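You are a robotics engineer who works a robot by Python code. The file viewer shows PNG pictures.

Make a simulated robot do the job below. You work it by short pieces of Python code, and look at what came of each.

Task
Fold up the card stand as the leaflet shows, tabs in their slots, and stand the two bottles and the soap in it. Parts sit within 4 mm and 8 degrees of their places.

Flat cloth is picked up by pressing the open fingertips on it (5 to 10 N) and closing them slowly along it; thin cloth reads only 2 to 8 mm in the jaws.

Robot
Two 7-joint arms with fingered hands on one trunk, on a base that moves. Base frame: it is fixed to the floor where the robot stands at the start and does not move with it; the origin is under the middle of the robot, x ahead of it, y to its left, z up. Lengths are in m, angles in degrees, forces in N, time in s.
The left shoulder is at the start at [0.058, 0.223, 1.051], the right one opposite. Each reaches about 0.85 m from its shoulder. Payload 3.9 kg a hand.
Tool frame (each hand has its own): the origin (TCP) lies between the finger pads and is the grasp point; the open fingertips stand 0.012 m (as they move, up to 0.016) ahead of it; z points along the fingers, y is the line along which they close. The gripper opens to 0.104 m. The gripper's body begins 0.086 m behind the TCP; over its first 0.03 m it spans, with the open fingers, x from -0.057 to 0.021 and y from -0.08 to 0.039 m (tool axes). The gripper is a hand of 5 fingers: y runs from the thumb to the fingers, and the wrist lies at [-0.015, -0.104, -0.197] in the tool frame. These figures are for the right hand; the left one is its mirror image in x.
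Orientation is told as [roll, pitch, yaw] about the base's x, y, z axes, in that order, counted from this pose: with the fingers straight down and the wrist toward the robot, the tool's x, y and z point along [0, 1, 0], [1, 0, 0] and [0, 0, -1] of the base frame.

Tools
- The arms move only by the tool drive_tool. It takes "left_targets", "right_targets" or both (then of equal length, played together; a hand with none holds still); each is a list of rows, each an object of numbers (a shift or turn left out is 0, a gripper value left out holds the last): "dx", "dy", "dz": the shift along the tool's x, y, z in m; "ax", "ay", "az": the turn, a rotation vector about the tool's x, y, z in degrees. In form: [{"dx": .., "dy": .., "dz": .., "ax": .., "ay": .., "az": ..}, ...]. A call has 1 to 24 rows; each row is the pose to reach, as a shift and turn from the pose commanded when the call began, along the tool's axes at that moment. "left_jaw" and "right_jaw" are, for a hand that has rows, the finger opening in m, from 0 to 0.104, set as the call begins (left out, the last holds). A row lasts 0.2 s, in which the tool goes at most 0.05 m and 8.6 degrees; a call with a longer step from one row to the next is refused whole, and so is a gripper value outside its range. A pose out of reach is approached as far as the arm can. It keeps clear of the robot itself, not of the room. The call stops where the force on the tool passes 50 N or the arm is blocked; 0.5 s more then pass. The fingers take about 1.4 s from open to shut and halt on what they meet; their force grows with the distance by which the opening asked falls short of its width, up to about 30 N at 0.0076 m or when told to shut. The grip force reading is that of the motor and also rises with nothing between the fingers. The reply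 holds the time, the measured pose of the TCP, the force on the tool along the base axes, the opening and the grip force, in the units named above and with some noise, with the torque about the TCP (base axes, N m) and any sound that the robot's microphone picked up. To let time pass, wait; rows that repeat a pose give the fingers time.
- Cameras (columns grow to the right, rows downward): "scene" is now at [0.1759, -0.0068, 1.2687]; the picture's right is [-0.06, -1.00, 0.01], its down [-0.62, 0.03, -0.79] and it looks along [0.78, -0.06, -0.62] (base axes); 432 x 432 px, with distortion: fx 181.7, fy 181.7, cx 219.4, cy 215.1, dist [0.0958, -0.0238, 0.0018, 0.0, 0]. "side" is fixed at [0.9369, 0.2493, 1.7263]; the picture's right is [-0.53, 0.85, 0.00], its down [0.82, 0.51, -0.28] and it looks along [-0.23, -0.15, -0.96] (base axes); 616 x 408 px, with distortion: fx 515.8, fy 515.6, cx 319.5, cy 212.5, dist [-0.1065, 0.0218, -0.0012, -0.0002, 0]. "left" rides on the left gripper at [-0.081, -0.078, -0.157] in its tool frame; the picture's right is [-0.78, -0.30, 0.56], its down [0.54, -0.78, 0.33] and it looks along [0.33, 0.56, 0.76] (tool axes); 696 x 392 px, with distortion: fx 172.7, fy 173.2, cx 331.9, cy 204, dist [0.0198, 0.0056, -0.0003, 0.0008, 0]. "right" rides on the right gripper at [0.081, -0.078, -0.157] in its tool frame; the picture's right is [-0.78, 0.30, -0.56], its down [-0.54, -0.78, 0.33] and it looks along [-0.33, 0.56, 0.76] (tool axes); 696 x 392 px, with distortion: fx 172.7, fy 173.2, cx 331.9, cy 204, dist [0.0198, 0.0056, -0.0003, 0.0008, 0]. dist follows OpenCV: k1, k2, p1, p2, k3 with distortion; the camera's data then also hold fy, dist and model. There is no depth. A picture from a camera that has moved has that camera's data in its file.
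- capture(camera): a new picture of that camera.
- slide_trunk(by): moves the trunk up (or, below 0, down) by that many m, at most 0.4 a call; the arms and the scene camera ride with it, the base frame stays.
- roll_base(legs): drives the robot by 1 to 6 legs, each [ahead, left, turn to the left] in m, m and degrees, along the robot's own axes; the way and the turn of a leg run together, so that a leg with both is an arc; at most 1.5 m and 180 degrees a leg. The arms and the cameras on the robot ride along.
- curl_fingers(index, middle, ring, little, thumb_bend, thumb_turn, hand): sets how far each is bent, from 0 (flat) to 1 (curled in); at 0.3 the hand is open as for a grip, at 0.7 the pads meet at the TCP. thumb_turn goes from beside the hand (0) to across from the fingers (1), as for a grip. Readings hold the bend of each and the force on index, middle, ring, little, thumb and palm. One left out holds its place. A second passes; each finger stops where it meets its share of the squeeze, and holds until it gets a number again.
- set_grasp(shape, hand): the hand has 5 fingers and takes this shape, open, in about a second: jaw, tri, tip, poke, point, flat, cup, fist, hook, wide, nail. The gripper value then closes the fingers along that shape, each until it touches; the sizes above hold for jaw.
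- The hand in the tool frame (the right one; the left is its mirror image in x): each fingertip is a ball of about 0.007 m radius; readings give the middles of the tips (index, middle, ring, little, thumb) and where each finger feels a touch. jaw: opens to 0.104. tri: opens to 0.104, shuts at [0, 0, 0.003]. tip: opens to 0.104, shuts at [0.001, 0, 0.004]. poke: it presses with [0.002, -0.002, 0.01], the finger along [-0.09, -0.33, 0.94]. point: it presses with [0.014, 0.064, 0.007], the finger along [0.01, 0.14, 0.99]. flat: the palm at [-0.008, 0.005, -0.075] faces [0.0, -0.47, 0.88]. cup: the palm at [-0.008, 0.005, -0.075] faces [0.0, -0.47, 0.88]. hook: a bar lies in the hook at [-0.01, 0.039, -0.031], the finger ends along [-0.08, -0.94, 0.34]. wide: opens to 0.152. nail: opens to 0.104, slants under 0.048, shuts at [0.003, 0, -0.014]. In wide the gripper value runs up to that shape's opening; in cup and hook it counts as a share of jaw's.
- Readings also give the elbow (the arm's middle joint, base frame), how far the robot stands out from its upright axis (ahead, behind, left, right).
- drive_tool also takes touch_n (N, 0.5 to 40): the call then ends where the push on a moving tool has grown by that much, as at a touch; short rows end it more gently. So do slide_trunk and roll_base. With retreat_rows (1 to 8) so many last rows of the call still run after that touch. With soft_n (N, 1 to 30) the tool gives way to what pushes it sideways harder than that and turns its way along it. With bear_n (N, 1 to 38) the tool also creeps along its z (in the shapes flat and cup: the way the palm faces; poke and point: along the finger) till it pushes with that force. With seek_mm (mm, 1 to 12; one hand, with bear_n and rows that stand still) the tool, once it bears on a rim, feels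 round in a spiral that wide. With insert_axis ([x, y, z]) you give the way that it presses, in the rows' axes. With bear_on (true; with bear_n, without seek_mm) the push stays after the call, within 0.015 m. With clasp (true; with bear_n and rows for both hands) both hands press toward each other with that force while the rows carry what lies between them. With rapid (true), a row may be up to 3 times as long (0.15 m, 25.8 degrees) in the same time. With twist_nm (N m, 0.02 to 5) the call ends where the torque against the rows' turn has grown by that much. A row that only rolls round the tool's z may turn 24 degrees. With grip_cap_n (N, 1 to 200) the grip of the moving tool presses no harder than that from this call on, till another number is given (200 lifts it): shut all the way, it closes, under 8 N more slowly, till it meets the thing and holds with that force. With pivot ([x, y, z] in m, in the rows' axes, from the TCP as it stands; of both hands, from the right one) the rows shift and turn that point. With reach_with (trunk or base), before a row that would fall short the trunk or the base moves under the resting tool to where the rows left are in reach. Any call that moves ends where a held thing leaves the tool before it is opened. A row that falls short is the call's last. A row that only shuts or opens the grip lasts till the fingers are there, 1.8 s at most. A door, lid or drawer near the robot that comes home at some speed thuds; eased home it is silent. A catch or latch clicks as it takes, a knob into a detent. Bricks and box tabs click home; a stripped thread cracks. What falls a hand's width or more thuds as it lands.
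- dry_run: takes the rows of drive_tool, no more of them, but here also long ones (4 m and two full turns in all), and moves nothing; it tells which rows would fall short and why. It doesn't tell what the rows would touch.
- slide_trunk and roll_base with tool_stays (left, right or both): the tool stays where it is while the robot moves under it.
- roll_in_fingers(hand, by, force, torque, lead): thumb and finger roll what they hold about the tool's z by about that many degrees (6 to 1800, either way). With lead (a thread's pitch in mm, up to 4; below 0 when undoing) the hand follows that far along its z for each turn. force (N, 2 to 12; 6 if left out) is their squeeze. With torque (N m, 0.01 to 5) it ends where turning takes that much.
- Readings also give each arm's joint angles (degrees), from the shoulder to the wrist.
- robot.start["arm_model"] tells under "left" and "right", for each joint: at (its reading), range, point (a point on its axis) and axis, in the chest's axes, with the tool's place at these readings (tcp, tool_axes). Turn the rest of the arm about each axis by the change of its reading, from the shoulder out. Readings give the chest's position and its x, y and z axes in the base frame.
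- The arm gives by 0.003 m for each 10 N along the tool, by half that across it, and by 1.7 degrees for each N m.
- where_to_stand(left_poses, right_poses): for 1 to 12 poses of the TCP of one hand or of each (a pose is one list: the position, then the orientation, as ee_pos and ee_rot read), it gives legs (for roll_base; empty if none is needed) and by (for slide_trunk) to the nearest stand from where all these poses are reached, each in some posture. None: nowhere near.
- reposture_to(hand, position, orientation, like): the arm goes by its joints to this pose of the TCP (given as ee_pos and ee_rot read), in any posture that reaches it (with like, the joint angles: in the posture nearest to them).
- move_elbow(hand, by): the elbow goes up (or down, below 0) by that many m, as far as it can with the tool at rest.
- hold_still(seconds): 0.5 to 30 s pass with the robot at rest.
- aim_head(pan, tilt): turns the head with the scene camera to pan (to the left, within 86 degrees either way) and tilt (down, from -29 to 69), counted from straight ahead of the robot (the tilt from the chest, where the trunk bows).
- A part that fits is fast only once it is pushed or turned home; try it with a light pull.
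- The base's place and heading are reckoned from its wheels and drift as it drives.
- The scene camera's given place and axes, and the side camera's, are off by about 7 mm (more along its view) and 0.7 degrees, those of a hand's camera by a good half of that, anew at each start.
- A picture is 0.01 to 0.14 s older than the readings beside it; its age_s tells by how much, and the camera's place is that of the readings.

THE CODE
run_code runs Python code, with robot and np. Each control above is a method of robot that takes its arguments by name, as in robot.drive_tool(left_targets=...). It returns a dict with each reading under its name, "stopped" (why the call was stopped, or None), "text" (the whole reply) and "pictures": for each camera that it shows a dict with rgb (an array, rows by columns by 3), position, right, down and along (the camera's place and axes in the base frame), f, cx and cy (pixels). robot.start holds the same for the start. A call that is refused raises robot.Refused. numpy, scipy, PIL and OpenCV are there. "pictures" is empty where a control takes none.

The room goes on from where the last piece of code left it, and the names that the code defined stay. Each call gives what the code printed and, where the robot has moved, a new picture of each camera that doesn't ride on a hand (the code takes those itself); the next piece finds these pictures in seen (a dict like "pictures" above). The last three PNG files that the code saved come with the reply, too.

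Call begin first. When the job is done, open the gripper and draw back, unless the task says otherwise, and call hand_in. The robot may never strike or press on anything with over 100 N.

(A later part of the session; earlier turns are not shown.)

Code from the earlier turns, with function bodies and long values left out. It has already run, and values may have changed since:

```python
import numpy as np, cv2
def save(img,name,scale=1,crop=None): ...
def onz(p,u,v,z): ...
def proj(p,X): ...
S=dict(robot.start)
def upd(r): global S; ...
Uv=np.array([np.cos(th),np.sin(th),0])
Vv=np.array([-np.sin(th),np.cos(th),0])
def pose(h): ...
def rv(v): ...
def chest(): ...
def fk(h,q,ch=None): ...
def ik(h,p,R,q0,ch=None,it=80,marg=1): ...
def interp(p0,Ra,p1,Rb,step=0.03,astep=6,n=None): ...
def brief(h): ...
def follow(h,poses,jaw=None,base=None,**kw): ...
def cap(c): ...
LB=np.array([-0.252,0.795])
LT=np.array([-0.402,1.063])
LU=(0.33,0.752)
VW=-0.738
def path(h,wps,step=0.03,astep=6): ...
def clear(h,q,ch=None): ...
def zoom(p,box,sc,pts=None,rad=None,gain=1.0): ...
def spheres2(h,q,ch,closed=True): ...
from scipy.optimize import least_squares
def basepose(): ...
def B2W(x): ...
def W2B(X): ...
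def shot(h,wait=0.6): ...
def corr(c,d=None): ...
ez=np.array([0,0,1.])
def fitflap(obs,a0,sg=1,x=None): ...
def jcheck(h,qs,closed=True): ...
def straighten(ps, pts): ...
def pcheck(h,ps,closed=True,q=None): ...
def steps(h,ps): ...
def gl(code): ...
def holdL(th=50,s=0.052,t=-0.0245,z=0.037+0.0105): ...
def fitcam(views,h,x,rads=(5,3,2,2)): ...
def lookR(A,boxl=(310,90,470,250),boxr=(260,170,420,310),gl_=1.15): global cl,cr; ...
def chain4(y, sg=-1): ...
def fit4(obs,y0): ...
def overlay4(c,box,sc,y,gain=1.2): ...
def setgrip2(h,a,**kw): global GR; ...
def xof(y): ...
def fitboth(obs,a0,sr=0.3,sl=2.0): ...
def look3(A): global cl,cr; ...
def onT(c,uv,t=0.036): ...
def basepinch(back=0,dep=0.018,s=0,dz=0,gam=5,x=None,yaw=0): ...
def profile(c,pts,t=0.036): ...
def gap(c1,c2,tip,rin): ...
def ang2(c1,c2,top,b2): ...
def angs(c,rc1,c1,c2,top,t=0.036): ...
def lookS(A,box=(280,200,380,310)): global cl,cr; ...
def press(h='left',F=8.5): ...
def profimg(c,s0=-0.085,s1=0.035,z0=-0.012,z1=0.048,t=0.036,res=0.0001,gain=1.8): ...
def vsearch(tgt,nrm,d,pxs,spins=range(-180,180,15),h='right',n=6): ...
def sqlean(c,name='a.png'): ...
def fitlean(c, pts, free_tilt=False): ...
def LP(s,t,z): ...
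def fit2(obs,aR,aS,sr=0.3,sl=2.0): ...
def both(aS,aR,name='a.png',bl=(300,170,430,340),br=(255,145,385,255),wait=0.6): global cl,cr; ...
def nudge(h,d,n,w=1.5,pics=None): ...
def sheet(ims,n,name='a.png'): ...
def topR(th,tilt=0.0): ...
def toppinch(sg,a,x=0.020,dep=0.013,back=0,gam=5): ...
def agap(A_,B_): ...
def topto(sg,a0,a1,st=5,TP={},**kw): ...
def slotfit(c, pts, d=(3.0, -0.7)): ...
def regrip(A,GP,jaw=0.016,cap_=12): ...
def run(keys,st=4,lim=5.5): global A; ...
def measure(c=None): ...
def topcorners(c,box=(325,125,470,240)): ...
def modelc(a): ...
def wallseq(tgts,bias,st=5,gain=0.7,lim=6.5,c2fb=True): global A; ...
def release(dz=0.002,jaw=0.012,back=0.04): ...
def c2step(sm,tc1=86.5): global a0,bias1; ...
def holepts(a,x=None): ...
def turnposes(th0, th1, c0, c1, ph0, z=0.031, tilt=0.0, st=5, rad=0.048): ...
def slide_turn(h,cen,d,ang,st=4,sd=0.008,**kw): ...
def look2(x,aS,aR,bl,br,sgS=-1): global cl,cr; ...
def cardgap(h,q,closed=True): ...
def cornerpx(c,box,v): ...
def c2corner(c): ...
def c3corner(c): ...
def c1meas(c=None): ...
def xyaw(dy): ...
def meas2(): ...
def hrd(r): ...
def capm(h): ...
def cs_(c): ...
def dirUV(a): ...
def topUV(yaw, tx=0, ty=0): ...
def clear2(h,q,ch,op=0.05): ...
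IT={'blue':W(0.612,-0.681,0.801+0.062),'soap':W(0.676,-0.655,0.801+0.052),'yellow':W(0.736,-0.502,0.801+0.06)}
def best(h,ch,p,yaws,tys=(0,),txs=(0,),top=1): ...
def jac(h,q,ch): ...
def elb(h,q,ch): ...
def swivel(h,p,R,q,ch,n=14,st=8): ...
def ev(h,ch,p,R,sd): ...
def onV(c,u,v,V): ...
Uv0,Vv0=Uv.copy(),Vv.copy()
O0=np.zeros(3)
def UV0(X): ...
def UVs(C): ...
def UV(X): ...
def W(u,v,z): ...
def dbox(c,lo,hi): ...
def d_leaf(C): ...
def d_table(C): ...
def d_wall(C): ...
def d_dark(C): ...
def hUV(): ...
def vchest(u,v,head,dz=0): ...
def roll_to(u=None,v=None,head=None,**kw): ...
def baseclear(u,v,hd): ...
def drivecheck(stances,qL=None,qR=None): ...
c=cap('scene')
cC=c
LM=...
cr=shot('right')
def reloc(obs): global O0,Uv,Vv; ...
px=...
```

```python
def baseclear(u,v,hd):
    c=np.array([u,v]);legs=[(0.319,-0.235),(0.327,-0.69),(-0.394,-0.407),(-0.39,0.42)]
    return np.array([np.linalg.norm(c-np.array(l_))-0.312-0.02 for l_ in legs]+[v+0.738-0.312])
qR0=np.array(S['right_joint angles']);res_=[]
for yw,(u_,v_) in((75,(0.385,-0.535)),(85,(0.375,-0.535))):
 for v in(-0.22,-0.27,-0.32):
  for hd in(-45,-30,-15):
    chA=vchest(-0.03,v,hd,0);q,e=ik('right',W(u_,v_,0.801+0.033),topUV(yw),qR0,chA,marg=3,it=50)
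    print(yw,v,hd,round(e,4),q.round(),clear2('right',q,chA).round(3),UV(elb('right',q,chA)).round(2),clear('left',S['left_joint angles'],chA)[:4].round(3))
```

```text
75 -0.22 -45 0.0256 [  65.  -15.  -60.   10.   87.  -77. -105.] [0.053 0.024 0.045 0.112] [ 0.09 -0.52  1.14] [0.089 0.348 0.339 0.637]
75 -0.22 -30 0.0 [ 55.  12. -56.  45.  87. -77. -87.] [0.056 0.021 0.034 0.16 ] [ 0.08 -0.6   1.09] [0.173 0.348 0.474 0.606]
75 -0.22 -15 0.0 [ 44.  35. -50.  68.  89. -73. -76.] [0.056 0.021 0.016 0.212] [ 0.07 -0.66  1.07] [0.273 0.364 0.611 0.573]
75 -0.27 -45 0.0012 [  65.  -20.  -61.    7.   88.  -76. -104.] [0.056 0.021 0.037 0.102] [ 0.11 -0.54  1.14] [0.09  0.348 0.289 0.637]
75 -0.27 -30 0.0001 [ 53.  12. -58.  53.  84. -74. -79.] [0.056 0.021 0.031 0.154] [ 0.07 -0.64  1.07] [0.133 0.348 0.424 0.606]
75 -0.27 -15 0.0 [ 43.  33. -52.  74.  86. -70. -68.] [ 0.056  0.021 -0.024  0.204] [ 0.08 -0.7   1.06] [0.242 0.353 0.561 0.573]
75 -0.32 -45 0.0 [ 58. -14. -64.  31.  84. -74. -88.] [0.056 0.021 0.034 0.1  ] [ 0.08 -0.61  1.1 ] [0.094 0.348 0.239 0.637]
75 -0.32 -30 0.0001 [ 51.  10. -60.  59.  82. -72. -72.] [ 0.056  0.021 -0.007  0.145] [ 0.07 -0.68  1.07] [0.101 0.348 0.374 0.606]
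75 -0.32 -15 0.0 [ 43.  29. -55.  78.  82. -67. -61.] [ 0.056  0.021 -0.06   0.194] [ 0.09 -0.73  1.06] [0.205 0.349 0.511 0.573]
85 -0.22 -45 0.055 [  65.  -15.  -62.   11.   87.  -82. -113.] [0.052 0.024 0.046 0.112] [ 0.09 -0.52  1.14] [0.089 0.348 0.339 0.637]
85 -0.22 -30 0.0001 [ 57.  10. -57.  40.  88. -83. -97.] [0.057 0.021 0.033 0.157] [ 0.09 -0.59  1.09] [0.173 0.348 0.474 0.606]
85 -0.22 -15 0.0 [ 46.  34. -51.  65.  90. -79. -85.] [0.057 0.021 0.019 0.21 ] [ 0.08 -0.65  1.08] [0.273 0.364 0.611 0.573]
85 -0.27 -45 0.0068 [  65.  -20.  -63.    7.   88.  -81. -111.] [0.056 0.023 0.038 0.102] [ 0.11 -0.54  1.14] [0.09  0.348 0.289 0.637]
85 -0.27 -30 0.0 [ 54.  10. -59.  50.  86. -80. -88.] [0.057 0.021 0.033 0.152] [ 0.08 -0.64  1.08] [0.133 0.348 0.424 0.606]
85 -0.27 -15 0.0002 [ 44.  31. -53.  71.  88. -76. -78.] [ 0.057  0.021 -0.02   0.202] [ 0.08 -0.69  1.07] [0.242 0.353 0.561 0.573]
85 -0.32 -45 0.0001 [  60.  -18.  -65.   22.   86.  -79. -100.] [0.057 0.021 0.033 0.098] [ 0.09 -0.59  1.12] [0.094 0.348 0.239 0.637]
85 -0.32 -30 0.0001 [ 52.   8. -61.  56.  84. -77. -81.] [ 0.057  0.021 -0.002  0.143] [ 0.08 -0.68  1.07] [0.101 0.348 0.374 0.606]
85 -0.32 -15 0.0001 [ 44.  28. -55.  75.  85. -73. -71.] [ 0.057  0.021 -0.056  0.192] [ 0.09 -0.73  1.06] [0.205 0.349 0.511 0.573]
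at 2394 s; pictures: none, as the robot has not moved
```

```python
import inspect
import types
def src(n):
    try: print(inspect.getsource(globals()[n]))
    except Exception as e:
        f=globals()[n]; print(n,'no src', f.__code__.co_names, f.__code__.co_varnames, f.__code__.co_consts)
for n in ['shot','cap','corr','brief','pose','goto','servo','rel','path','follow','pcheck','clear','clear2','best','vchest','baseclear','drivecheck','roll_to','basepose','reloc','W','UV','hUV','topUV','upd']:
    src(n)
print(LM)
print(IT)
```

```text
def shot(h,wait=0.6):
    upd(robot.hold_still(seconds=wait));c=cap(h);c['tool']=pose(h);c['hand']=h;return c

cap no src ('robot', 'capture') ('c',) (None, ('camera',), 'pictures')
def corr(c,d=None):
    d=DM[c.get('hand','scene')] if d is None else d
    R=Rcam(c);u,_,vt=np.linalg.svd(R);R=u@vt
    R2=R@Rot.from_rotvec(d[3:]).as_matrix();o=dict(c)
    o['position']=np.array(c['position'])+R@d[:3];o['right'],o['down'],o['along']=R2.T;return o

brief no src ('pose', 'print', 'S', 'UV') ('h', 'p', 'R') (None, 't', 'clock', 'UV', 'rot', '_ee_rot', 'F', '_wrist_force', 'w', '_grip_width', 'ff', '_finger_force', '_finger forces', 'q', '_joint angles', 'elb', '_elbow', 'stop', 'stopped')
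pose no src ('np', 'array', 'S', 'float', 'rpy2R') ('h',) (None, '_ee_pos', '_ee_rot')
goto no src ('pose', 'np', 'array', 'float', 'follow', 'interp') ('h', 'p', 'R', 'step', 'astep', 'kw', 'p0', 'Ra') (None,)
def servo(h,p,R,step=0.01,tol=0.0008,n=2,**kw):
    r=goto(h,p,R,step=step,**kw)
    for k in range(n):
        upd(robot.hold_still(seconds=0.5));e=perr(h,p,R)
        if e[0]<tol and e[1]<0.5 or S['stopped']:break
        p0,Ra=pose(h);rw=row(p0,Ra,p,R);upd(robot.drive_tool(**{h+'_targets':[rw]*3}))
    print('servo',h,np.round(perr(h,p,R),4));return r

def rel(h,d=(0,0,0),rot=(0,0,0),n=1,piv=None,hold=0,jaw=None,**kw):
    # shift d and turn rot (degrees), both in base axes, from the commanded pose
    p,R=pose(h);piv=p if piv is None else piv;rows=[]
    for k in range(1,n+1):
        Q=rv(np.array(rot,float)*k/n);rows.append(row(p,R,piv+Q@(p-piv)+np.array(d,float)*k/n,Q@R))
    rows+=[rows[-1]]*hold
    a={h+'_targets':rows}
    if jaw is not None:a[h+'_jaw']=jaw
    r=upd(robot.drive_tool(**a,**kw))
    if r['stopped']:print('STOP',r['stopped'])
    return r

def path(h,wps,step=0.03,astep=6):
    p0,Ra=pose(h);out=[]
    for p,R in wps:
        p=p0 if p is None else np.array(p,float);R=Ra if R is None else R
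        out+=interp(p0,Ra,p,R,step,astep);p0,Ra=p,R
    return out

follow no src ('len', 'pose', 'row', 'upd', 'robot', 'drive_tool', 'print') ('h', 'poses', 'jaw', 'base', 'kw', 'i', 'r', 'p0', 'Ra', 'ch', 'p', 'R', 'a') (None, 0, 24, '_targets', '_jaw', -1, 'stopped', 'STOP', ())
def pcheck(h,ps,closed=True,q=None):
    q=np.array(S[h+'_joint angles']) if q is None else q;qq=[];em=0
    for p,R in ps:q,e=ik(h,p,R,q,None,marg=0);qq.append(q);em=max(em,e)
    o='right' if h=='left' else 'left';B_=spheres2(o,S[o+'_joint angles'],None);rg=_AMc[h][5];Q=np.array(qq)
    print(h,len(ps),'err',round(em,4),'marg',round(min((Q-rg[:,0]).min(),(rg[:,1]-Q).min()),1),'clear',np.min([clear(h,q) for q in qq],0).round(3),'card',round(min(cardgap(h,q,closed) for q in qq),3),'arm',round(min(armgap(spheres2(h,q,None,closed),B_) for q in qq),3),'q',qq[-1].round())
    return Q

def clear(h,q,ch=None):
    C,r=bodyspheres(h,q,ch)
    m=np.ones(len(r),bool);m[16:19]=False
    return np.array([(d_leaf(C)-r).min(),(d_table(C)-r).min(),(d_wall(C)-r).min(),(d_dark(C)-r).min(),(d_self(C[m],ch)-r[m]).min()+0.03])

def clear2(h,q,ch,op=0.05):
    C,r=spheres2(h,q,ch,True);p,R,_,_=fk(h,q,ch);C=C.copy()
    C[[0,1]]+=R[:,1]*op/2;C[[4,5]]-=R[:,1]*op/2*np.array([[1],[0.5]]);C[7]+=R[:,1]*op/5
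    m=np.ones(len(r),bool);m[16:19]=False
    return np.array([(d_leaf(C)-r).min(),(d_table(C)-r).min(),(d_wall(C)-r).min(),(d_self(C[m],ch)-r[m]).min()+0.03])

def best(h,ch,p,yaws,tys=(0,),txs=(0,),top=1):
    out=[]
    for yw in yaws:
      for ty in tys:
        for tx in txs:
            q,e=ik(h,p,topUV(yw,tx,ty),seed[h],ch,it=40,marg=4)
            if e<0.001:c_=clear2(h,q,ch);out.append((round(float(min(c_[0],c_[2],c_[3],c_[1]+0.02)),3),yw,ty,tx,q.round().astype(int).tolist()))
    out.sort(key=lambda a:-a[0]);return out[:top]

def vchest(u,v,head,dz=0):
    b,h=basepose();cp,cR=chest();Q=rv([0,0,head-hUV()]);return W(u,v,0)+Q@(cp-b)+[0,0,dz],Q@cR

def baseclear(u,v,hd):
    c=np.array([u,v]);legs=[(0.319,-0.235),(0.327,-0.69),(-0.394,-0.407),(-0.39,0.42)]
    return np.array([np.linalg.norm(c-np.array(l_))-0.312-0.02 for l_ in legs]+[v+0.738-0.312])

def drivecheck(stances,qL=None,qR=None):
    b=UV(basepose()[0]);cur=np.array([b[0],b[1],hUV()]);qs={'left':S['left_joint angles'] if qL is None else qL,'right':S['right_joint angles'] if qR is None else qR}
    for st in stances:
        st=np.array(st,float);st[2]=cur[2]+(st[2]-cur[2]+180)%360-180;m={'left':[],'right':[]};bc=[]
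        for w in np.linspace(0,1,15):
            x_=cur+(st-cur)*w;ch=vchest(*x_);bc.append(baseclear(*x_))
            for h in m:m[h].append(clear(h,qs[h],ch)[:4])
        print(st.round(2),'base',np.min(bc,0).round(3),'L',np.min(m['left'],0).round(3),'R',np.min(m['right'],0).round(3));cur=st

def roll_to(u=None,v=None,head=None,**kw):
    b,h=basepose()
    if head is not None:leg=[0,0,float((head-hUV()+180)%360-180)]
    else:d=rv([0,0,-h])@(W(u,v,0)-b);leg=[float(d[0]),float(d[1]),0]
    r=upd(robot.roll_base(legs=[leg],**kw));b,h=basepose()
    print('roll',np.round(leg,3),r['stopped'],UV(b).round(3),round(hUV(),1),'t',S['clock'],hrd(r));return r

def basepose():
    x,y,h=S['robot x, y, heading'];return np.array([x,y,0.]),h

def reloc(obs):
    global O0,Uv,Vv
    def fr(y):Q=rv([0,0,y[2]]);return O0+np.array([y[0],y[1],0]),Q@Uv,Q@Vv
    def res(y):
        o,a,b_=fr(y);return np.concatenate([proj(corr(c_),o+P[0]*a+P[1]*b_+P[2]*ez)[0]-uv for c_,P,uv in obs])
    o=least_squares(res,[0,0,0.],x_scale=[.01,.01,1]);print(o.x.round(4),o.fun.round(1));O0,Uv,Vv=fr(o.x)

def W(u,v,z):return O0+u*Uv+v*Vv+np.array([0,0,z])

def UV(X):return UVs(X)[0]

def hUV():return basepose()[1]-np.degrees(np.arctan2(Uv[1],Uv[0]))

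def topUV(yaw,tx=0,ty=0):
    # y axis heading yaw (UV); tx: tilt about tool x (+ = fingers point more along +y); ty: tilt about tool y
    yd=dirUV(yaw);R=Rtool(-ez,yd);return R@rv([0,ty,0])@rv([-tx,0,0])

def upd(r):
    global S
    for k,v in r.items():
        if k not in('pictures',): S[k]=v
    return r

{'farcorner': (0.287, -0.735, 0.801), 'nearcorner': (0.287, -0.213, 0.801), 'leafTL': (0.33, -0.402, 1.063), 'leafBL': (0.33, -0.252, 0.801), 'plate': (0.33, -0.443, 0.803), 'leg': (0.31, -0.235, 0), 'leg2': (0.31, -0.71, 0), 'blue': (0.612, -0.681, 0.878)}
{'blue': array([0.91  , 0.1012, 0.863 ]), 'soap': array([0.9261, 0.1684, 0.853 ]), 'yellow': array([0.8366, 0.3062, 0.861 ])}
at 2394 s; pictures: none, as the robot has not moved
```

```python
upd(robot.hold_still(seconds=0.5))
brief('right');brief('left')
sc_=cap('scene');sd_=cap('side')
save(sc_['rgb'],'a.png',2);save(sd_['rgb'],'b.png',2)
c=shot('right');save(c['rgb'],'c.png',2)
print(UV(basepose()[0]),hUV())
```

```text
right t 2394.7 UV [ 0.0383 -0.3598  1.1514] rot [0.3, 0.3, 100.3] F [0.2, 0.7, 0.7] w 0.0471 ff 2.7 [1.2, 1.4, 0.0, 0.0, 2.7, 0.0] q [71.7, 37.5, -44.9, 90.6, 108.3, -104.7, -53.8] elb [-0.2524 -0.3286  1.1897] stop None
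left t 2394.7 UV [ 0.4258 -0.1759  1.1625] rot [0.1, 0.2, -35.7] F [-0.4, 0.0, 0.2] w 0.0001 ff 8.2 [0.0, 0.1, 0.0, 0.1, 0.1, 0.0] q [73.3, 69.5, -50.5, 120.0, 82.1, -79.6, 23.0] elb [0.5374 0.1893 1.2374] stop None
[0.0043 0.0901 0.    ] -64.87412446398301
at 2395 s; pictures: scene, side, a.png, b.png, c.png
```

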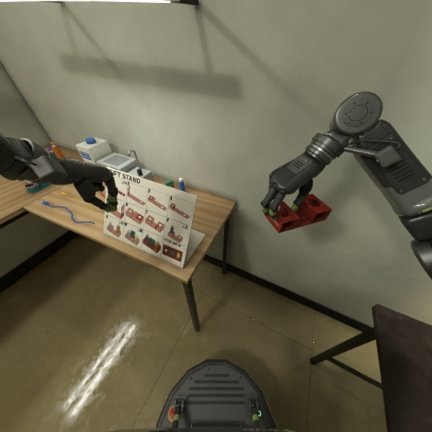

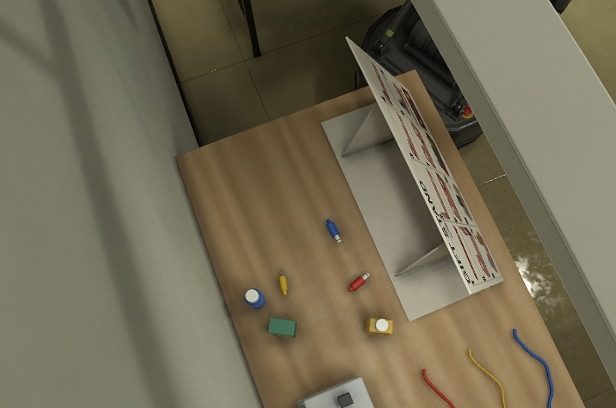

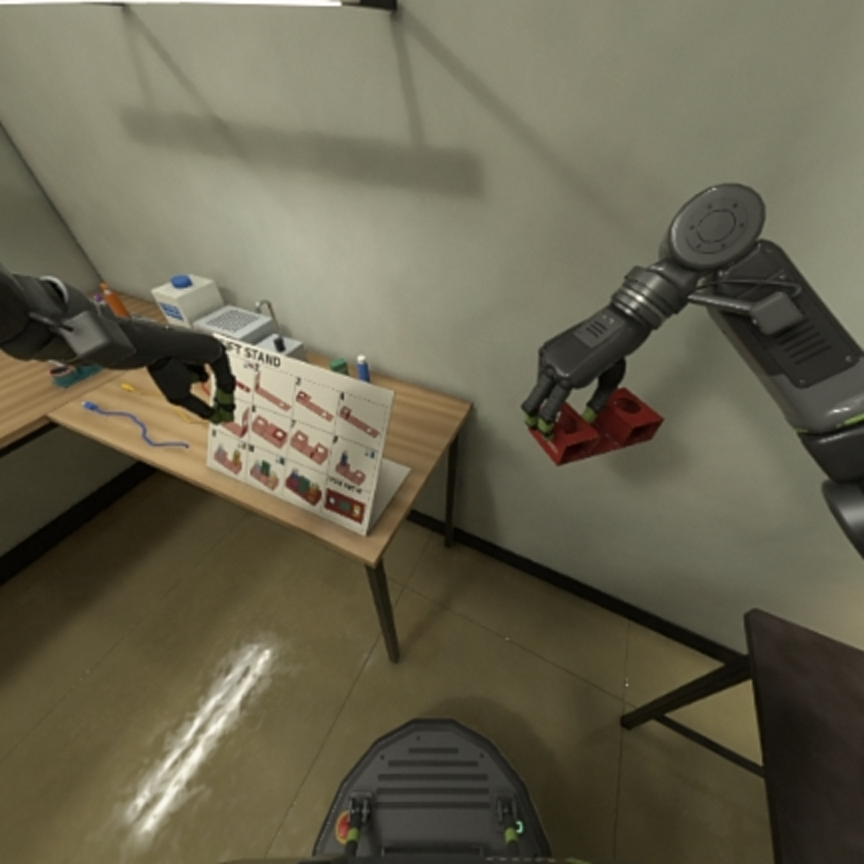

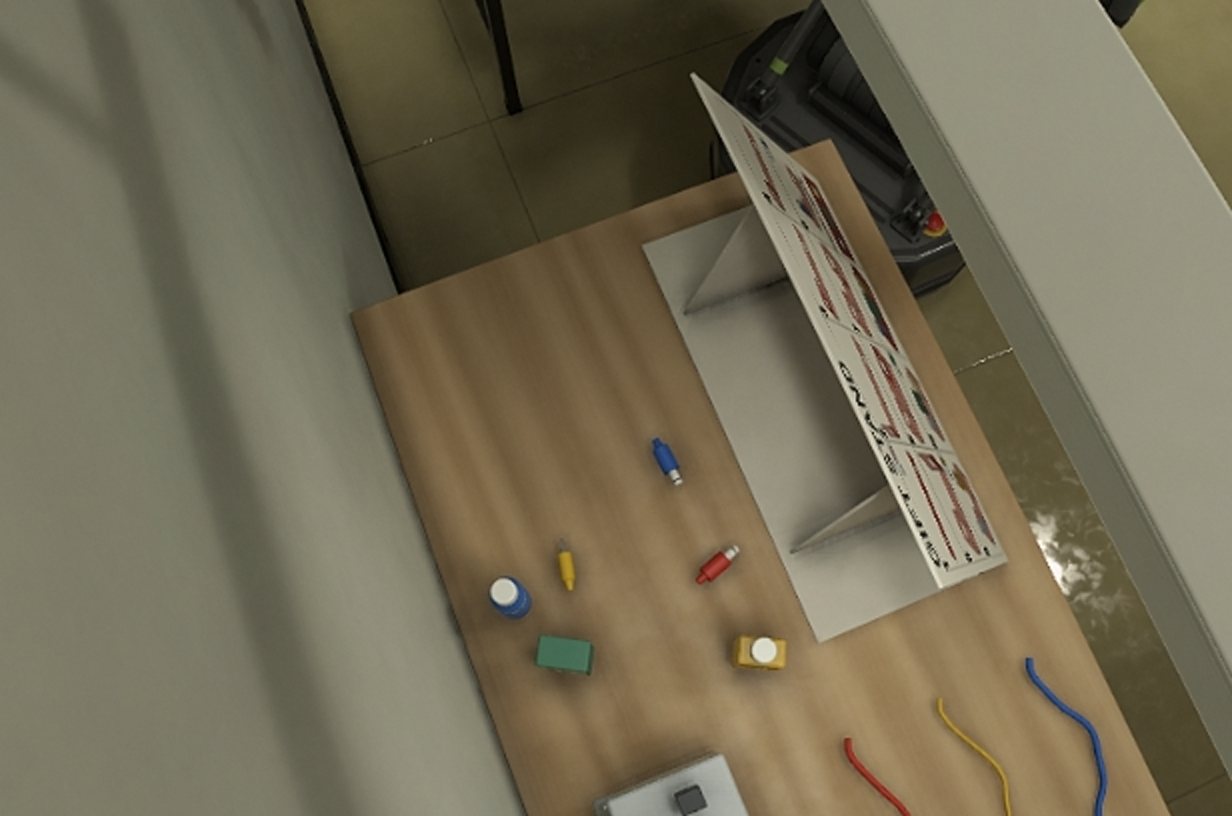

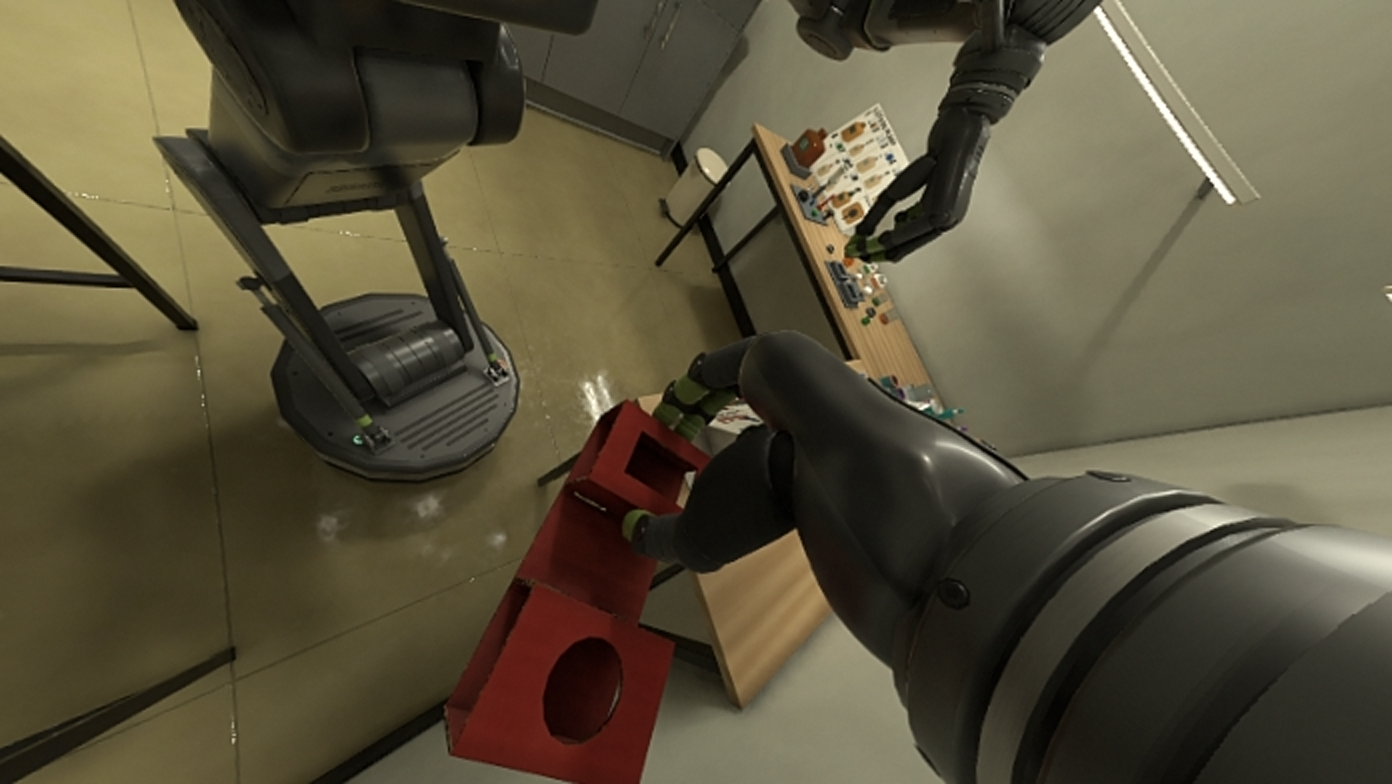

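```python
drivecheck([(0.004,0.09,-30),(-0.01,-0.05,-30),(-0.02,-0.12,-30),(-0.03,-0.17,-30),(-0.03,-0.22,-30)])
for st in [(-0.03,-0.22,-30),(-0.03,-0.17,-30),(-0.03,-0.17,-25),(-0.03,-0.22,-20),(-0.03,-0.26,-15),(-0.03,-0.3,-10)]:
    ch=vchest(*st)
    q0=np.array(S['right_joint angles'])
    p,R,_,_=fk('right',q0,ch)
    print(st,'tcp',UV(p).round(3),'elb',np.round(elb('right',q0,ch),3))
    for yw in [75,85]:
      for z in [0.836]:
        q=q0.copy();mm=[]
        for pp,RR in interp(p,R,W(0.38,-0.535,1.15),topUV(yw),0.03,6)+interp(W(0.38,-0.535,1.15),topUV(yw),W(0.38,-0.535,z),topUV(yw),0.03,6):
            q,e=ik('right',pp,RR,q,ch,marg=0);mm.append(clear2('right',q,ch))
        print('   ',yw,round(e,4),q.round(),np.min(mm,0).round(3))
```

```text
[  0.     0.09 -30.  ] base [0.12  0.512 0.305 0.182 0.516] L [0.184 0.348 0.489 0.629] R [0.096 0.338 0.226 0.38 ]
[ -0.01  -0.05 -30.  ] base [0.045 0.391 0.192 0.182 0.376] L [0.296 0.374 0.644 0.62 ] R [0.083 0.338 0.133 0.493]
[ -0.02  -0.12 -30.  ] base [0.026 0.335 0.139 0.272 0.306] L [0.25  0.355 0.574 0.613] R [0.083 0.338 0.063 0.488]
[ -0.03  -0.17 -30.  ] base [0.023 0.299 0.102 0.323 0.256] L [0.216 0.349 0.524 0.606] R [0.085 0.338 0.013 0.483]
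[ -0.03  -0.22 -30.  ] base [0.017 0.258 0.077 0.359 0.206] L [0.173 0.348 0.474 0.606] R [ 0.097  0.338 -0.037  0.483]
(-0.03, -0.22, -30) tcp [ 0.255 -0.57   1.152] elb [ 0.568 -0.406  1.192]
    75 0.0001 [ 55.  14. -58.  47.  88. -77. -86.] [ 0.057  0.023 -0.028  0.164]
    85 0.0 [ 59.   9. -59.  38.  90. -82. -98.] [ 0.058  0.023 -0.026  0.157]
(-0.03, -0.17, -30) tcp [ 0.255 -0.52   1.152] elb [ 0.527 -0.377  1.192]
    75 0.0 [ 59.  13. -56.  35.  90. -80. -96.] [0.057 0.023 0.021 0.166]
    85 0.0002 [  64.    5.  -58.   18.   90.  -86. -111.] [0.057 0.023 0.022 0.155]
(-0.03, -0.17, -25) tcp [ 0.284 -0.494  1.152] elb [ 0.549 -0.34   1.192]
    75 0.0001 [ 55.  22. -54.  46.  90. -79. -90.] [0.057 0.023 0.023 0.185]
    85 0.0 [  58.   17.  -56.   36.   91.  -85. -102.] [0.058 0.023 0.025 0.178]
(-0.03, -0.22, -20) tcp [ 0.311 -0.515  1.152] elb [ 0.607 -0.33   1.192]
    75 0.0001 [ 48.  29. -54.  63.  89. -74. -78.] [ 0.057  0.023 -0.021  0.198]
    85 0.0001 [ 51.  26. -55.  57.  90. -80. -89.] [ 0.057  0.023 -0.017  0.192]
(-0.03, -0.26, -15) tcp [ 0.335 -0.524  1.152] elb [ 0.654 -0.313  1.192]
    75 0.0 [ 44.  35. -53.  74.  88. -69. -69.] [ 0.057  0.023 -0.058  0.21 ]
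    85 0.0 [ 46.  32. -54.  69.  90. -76. -80.] [ 0.058  0.023 -0.049  0.204]
(-0.03, -0.3, -10) tcp [ 0.357 -0.531  1.152] elb [ 0.698 -0.295  1.192]
    75 0.0 [ 40.  39. -53.  83.  85. -65. -61.] [ 0.057  0.023 -0.099  0.22 ]
    85 0.0 [ 42.  36. -53.  78.  88. -71. -72.] [ 0.058  0.023 -0.09   0.214]
at 2395 s; pictures: none, as the robot has not moved
```

```python
drivecheck([(0.004,0.09,-27),(-0.025,-0.06,-27)])
roll_to(head=-27,touch_n=25)
brief('right')
roll_to(-0.025,-0.06,touch_n=25)
brief('right');brief('left')
sc_=cap('scene');sc_['hand']='scene'
pts=[proj(corr(sc_),W(*LM[k]))[0] for k in LM]
print({k:np.round(p,1) for k,p in zip(LM,pts)})
save(zoom(sc_,(60,80,380,400),3,pts,3),'a.png')
```

```text
[  0.     0.09 -27.  ] base [0.12  0.512 0.305 0.182 0.516] L [0.184 0.348 0.489 0.622] R [0.096 0.338 0.226 0.38 ]
[ -0.02  -0.06 -27.  ] base [0.054 0.39  0.175 0.182 0.366] L [0.309 0.381 0.661 0.603] R [0.077 0.338 0.125 0.492]
roll [ 0.     0.    37.874] None [0.007 0.091 0.   ] -26.8 t 2400.9 []
right t 2400.9 UV [ 0.3116 -0.2415  1.1524] rot [0.4, 0.4, 138.9] F [0.6, -0.3, -0.1] w 0.0471 ff 2.5 [1.2, 1.4, 0.1, 0.1, 2.6, 0.0] q [71.7, 37.4, -44.9, 90.6, 108.3, -104.7, -53.8] elb [ 0.0641 -0.3985  1.1925] stop None
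roll [ 0.039 -0.149  0.   ] None [-0.027 -0.061  0.   ] -26.4 t 2405.0 []
right t 2405.0 UV [ 0.2808 -0.3915  1.1501] rot [0.4, 0.4, 139.0] F [-0.2, 0.5, 0.6] w 0.0471 ff 2.2 [1.2, 1.4, 0.1, 0.1, 2.5, 0.1] q [71.7, 37.4, -44.9, 90.5, 108.3, -104.7, -53.9] elb [ 0.0315 -0.5482  1.1916] stop None
left t 2405.0 UV [ 0.4695 -0.0053  1.1615] rot [0.1, 0.2, 2.8] F [-0.6, 0.7, -0.8] w 0.0001 ff 7.8 [0.0, 0.0, 0.1, 0.1, 0.0, 0.0] q [73.3, 69.4, -50.5, 119.9, 82.0, -79.6, 22.9] elb [0.3295 0.347  1.2386] stop None
{'farcorner': array([324.9, 242. ]), 'nearcorner': array([219.2, 293.8]), 'leafTL': array([267.8, 218.6]), 'leafBL': array([223.3, 278.6]), 'plate': array([264.3, 258.9]), 'leg': array([220.6, 339.9]), 'leg2': array([277.3, 305.7]), 'blue': array([271.6, 191.4])}
Traceback (most recent call last):
  File "code391", line 9, in <module>
    save(zoom(sc_,(60,80,380,400),3,pts,3),'a.png')
         ~~~~^^^^^^^^^^^^^^^^^^^^^^^^^^^^^
  File "code22", line 17, in zoom
    for X,uv in zip(pts,proj(p,pts)):
                        ~~~~^^^^^^^
  File "code3", line 14, in proj
    X=np.atleast_2d(np.array(X,float)); c=(X-p['position'])@Rcam(p)
                                           ~^~~~~~~~~~~~~~
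ValueError: operands could not be broadcast together with shapes (8,2) (3,)
at 2405 s; pictures: scene, side
```

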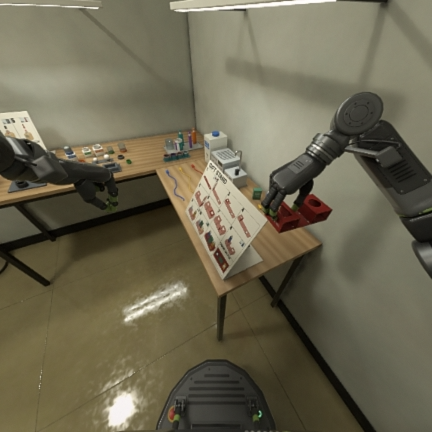

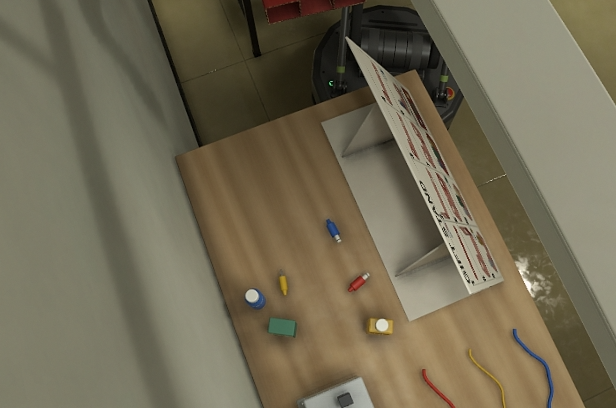

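```python
def lmview(box=(190,180,350,360),sc=6,keys=None):
    global sc_
    sc_=cap('scene');sc_['hand']='scene'
    keys=keys or list(LM)
    P=np.array([W(*LM[k]) for k in keys])
    print({k:np.round(p,1).tolist() for k,p in zip(keys,proj(corr(sc_),P))})
    save(zoom(corr(sc_),box,sc,P,3),'a.png')
lmview()
```

```text
{'farcorner': [324.9, 242.0], 'nearcorner': [219.2, 293.8], 'leafTL': [267.8, 218.6], 'leafBL': [223.3, 278.6], 'plate': [264.3, 258.9], 'leg': [220.6, 339.9], 'leg2': [277.3, 305.7], 'blue': [271.6, 191.4]}
at 2405 s; pictures: a.png
```

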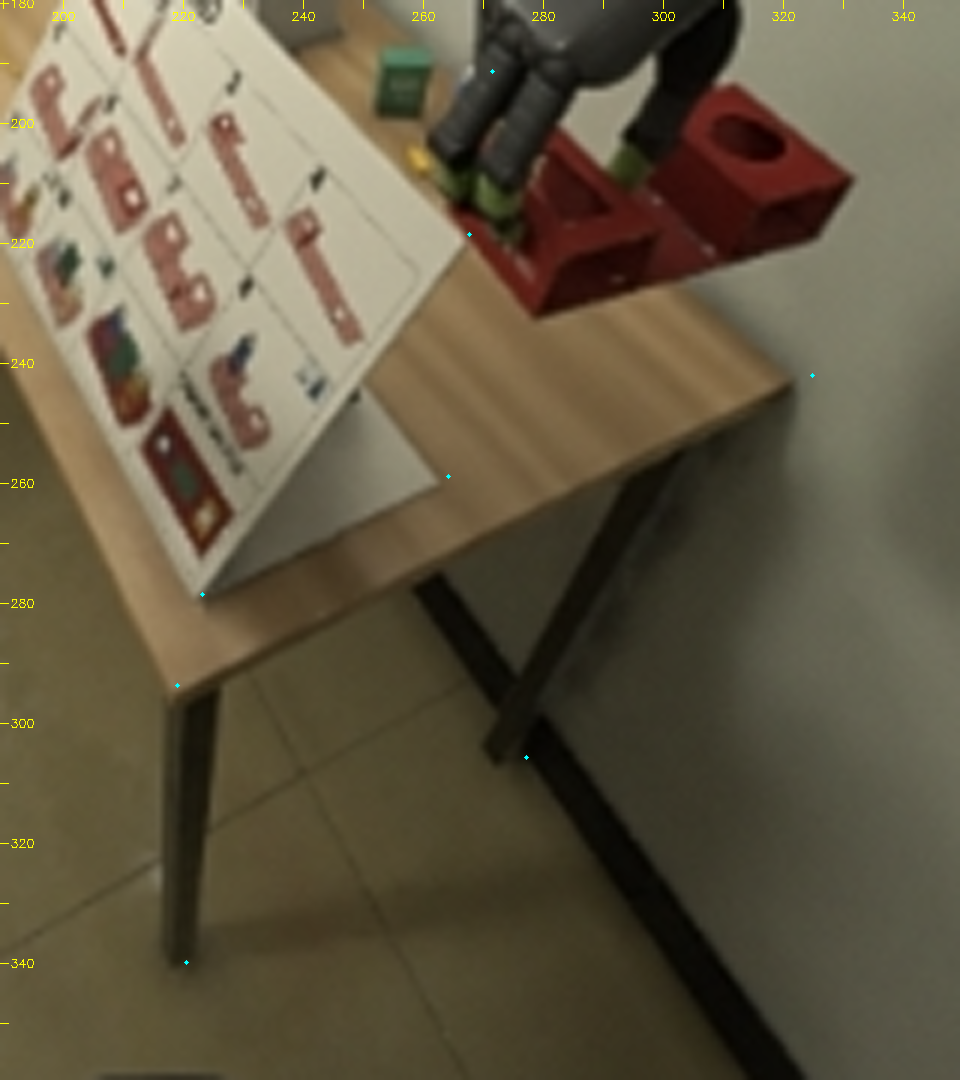

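```python
reloc([(sc_,LM['nearcorner'],(218.5,296)),(sc_,LM['leafTL'],(267.3,219.8)),(sc_,LM['leafBL'],(223,279.3)),(sc_,LM['plate'],(263.3,260))])
print(UV(basepose()[0]),hUV(),UV(onz(corr(sc_),321.8,243.3,0.801)), UV(onz(corr(sc_),299,228.2,0.801)))
brief('right')
def wallwho(h,q,ch):
    C,r=spheres2(h,q,ch,True);d=d_wall(C)-r;i=d.argsort()[:4];return [(int(k),round(float(d[k]),3),UV(C[k]).round(3).tolist(),float(r[k])) for k in i]
for st in [(-0.03,-0.19,-26.4),(-0.03,-0.22,-26.4)]:
    ch=vchest(*st)
    for yw in [75,85]:
        q,e=ik('right',W(0.38,-0.535,0.836),topUV(yw),np.array([55,18,-55,45,89,-78,-88.]),ch,marg=0)
        print(st,yw,round(e,4),q.round(),clear2('right',q,ch).round(3),wallwho('right',q,ch))
```

```text
[-0.0053 -0.0035  0.4151] [ 0.1 -0.5 -0.2 -0.1 -0.3  0.8  0.4 -0.1]
[-0.0213 -0.0629  0.    ] -26.789177878329944 [ 0.2883 -0.722   0.801 ] [ 0.3973 -0.6984  0.801 ]
right t 2405.0 UV [ 0.2839 -0.3958  1.1501] rot [0.4, 0.4, 139.0] F [-0.2, 0.5, 0.6] w 0.0471 ff 2.2 [1.2, 1.4, 0.1, 0.1, 2.5, 0.1] q [71.7, 37.4, -44.9, 90.5, 108.3, -104.7, -53.9] elb [ 0.0335 -0.5507  1.1916] stop None
(-0.03, -0.19, -26.4) 75 0.0002 [ 54.  19. -55.  47.  89. -78. -88.] [0.057 0.023 0.034 0.178] [(27, 0.034, [0.363, -0.659, 1.018], 0.045), (26, 0.048, [0.368, -0.64, 1.033], 0.05), (13, 0.049, [0.368, -0.639, 1.033], 0.05), (25, 0.058, [0.309, -0.63, 1.045], 0.05)]
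(-0.03, -0.19, -26.4) 85 0.0 [  58.   15.  -56.   38.   90.  -84. -100.] [0.058 0.023 0.033 0.171] [(27, 0.033, [0.38, -0.66, 1.018], 0.045), (26, 0.048, [0.386, -0.64, 1.033], 0.05), (13, 0.048, [0.386, -0.64, 1.033], 0.05), (25, 0.06, [0.328, -0.628, 1.047], 0.05)]
(-0.03, -0.22, -26.4) 75 0.0 [ 53.  19. -56.  53.  88. -76. -83.] [0.057 0.023 0.033 0.175] [(27, 0.033, [0.365, -0.66, 1.018], 0.045), (26, 0.048, [0.368, -0.64, 1.033], 0.05), (13, 0.049, [0.368, -0.639, 1.033], 0.05), (25, 0.052, [0.308, -0.636, 1.043], 0.05)]
(-0.03, -0.22, -26.4) 85 0.0 [ 56.  15. -57.  45.  89. -82. -94.] [0.058 0.023 0.033 0.169] [(27, 0.033, [0.382, -0.66, 1.018], 0.045), (26, 0.048, [0.386, -0.64, 1.033], 0.05), (13, 0.048, [0.386, -0.64, 1.033], 0.05), (25, 0.055, [0.327, -0.633, 1.045], 0.05)]
at 2405 s; pictures: none, as the robot has not moved
```

```python
ps=path('right',[(W(0.389,-0.398,1.16),topUV(80))],step=0.02,astep=4)
Q=pcheck('right',ps,closed=False)
drivecheck([(-0.03,-0.20,-26.8)],qR=Q[-1])
follow('right',ps)
brief('right')
drivecheck([(-0.03,-0.20,-26.8)])
```

```text
right 6 err 0.0 marg 10.3 clear [0.054 0.337 0.131 0.495 0.209] card 0.651 arm 0.283 q [  81.   22.  -50.   62.  100. -104.  -63.]
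[ -0.03  -0.2  -26.8 ] base [0.019 0.274 0.087 0.276 0.226] L [0.217 0.35  0.525 0.6  ] R [0.054 0.346 0.033 0.491]
right t 2406.7 UV [ 0.3885 -0.3976  1.1607] rot [0.0, 0.4, 134.8] F [-0.1, -0.4, 0.0] w 0.0471 ff 1.9 [1.3, 1.4, 0.0, 0.1, 2.6, 0.0] q [82.4, 23.5, -52.4, 63.1, 102.4, -102.8, -62.7] elb [ 0.1074 -0.5059  1.2337] stop None
[ -0.03  -0.2  -26.8 ] base [0.019 0.274 0.087 0.276 0.226] L [0.217 0.35  0.525 0.598] R [0.051 0.348 0.031 0.489]
at 2407 s; pictures: scene, side
```

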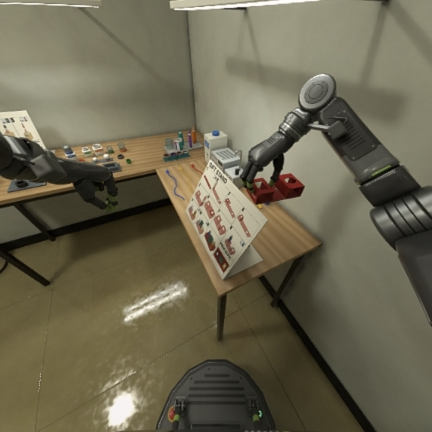

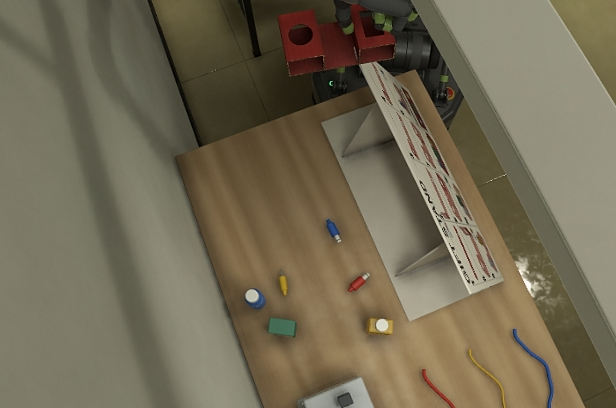

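```python
roll_to(-0.035,-0.185,touch_n=25)
brief('right')
ps=path('right',[(W(0.38,-0.535,1.12),topUV(80)),(W(0.38,-0.535,0.86),topUV(80))],step=0.02,astep=4)
Q=pcheck('right',ps,closed=False)
print(np.array([clear2('right',q,None) for q in Q]).round(3))
lmview(box=(150,180,330,380),sc=5)
```

```text
roll [ 0.043 -0.115  0.   ] None [-0.035 -0.186  0.   ] -27.1 t 2410.0 []
right t 2410.0 UV [ 0.3734 -0.5195  1.1613] rot [0.0, 0.4, 134.8] F [0.0, -0.1, -0.3] w 0.0471 ff 2.8 [1.2, 1.4, 0.0, 0.0, 2.6, 0.0] q [82.4, 23.5, -52.4, 63.1, 102.4, -102.8, -62.7] elb [ 0.0921 -0.6273  1.2349] stop None
right 17 err 0.0001 marg 12.9 clear [0.048 0.046 0.032 0.475 0.181] card 0.736 arm 0.289 q [ 59.  18. -59.  44.  93. -82. -92.]
[[0.066 0.334 0.044 0.212]
 [0.08  0.321 0.038 0.212]
 [0.094 0.307 0.033 0.211]
 [0.097 0.288 0.033 0.211]
 [0.087 0.27  0.033 0.211]
 [0.079 0.251 0.032 0.21 ]
 [0.074 0.233 0.032 0.209]
 [0.073 0.214 0.032 0.208]
 [0.077 0.196 0.032 0.206]
 [0.083 0.177 0.032 0.205]
 [0.083 0.158 0.032 0.202]
 [0.086 0.14  0.032 0.2  ]
 [0.091 0.121 0.032 0.197]
 [0.09  0.103 0.033 0.194]
 [0.09  0.084 0.033 0.19 ]
 [0.081 0.066 0.033 0.186]
 [0.069 0.047 0.033 0.181]]
{'farcorner': [300.8, 249.9], 'nearcorner': [184.7, 308.7], 'leafTL': [230.6, 229.8], 'leafBL': [191.3, 291.4], 'plate': [236.8, 268.9], 'leg': [202.4, 349.2], 'leg2': [262.5, 312.0], 'blue': [249.7, 196.7]}
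at 2410 s; pictures: scene, side, a.png
```

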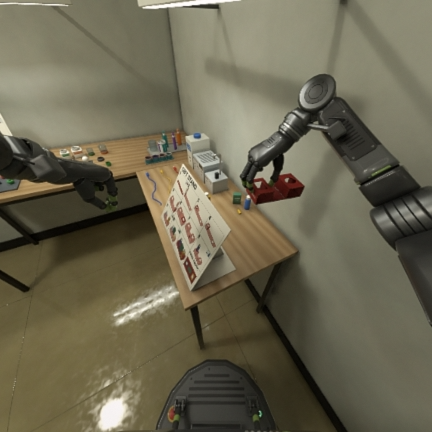

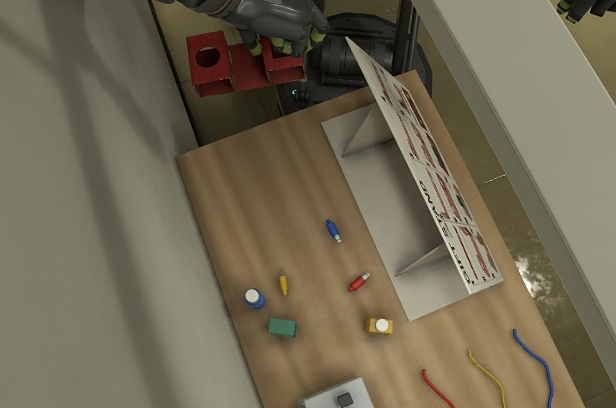

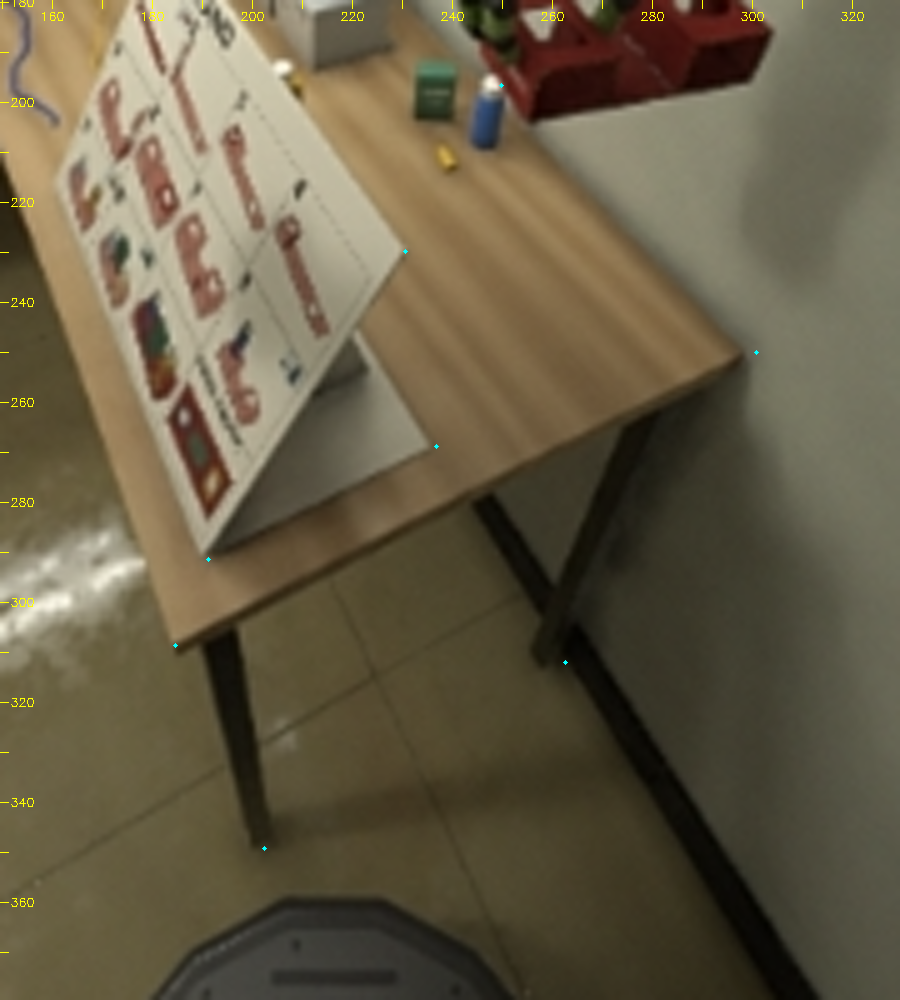

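```python
ps=path('right',[(W(0.38,-0.53,1.12),topUV(80)),(W(0.38,-0.53,0.87),topUV(80))],step=0.02,astep=4)
follow('right',ps,touch_n=6)
brief('right');print(clear2('right',S['right_joint angles'],None))
c=shot('right');save(c['rgb'],'c.png',2)
```

```text
right t 2422.9 UV [ 0.3798 -0.5298  0.8695] rot [0.0, -0.2, 135.0] F [0.1, 0.3, -0.4] w 0.0471 ff 2.6 [1.2, 1.4, 0.0, 0.0, 2.6, 0.1] q [58.9, 19.2, -57.0, 48.0, 91.7, -83.0, -89.4] elb [ 0.0791 -0.5915  1.1071] stop None
[0.0715 0.0579 0.039  0.1832]
at 2424 s; pictures: scene, side, c.png
```

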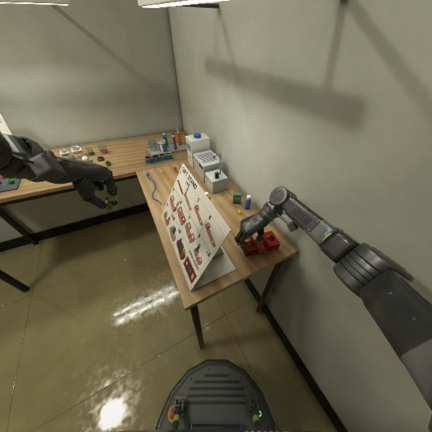

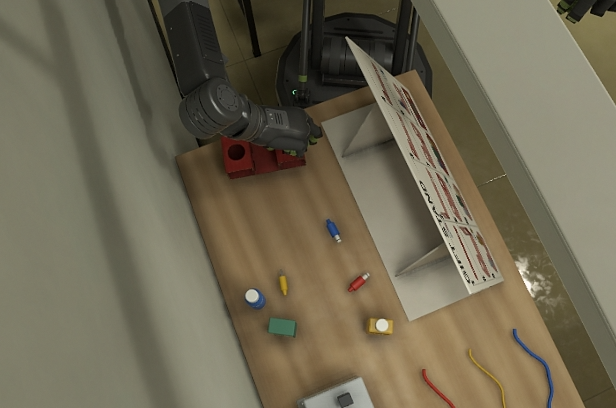

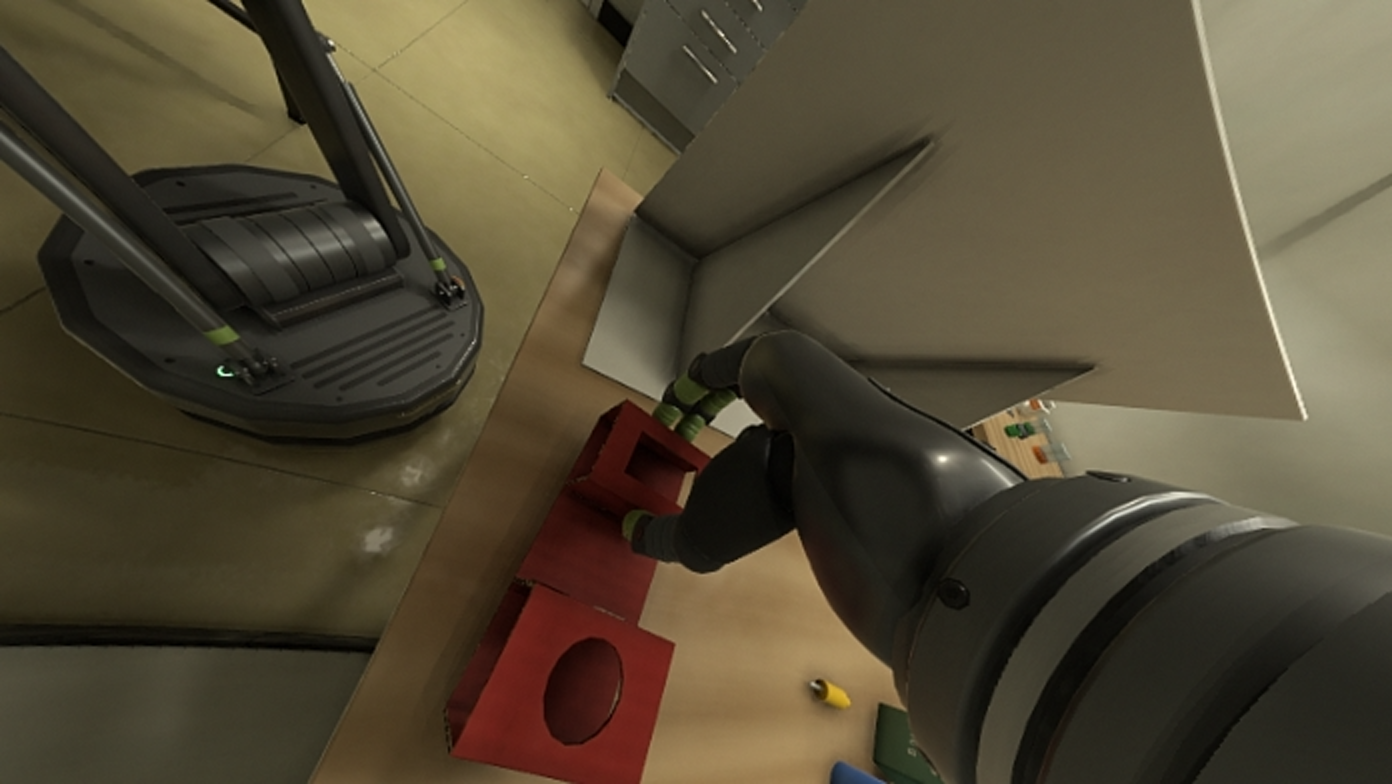

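```python
follow('right',path('right',[(W(0.38,-0.53,0.842),topUV(80))],step=0.007),touch_n=3)
c0=shot('right',1.0);print(S['right_ee_pos'],S['right_wrist_force'],S['right_finger forces'])
ims=[]
for z in [0.839,0.837,0.8355]:
    follow('right',path('right',[(W(0.38,-0.53,z),topUV(80))],step=0.001))
    c=shot('right',1.0);print(z,np.round(UV(pose('right')[0]),4),S['right_wrist_force'],S['right_finger forces'],hrd(S))
    a=c0['rgb'][190:392,200:380].astype(float);b=c['rgb'][190:392,200:380].astype(float)
    ims.append(c['rgb'][190:392,200:380])
save(np.hstack([c0['rgb'][190:392,200:380]]+ims),'c.png',2.5)
```

```text
[0.6399, 0.0113, 0.8428] [0.8, -0.3, 0.5] [1.2, 1.5, 0.1, 0.1, 2.7, 0.0]
0.839 [ 0.3792 -0.5289  0.8378] [-0.1, -0.1, -0.8] [1.2, 1.3, 0.0, 0.1, 2.6, 0.0] []
0.837 [ 0.3792 -0.5311  0.8377] [0.5, -0.3, 0.0] [1.2, 1.4, 0.0, 0.1, 2.6, 0.0] []
0.8355 [ 0.3807 -0.5281  0.8357] [-0.2, 0.1, 1.8] [1.1, 1.4, 0.0, 0.0, 3.1, 0.1] []
at 2432 s; pictures: scene, side, c.png
```

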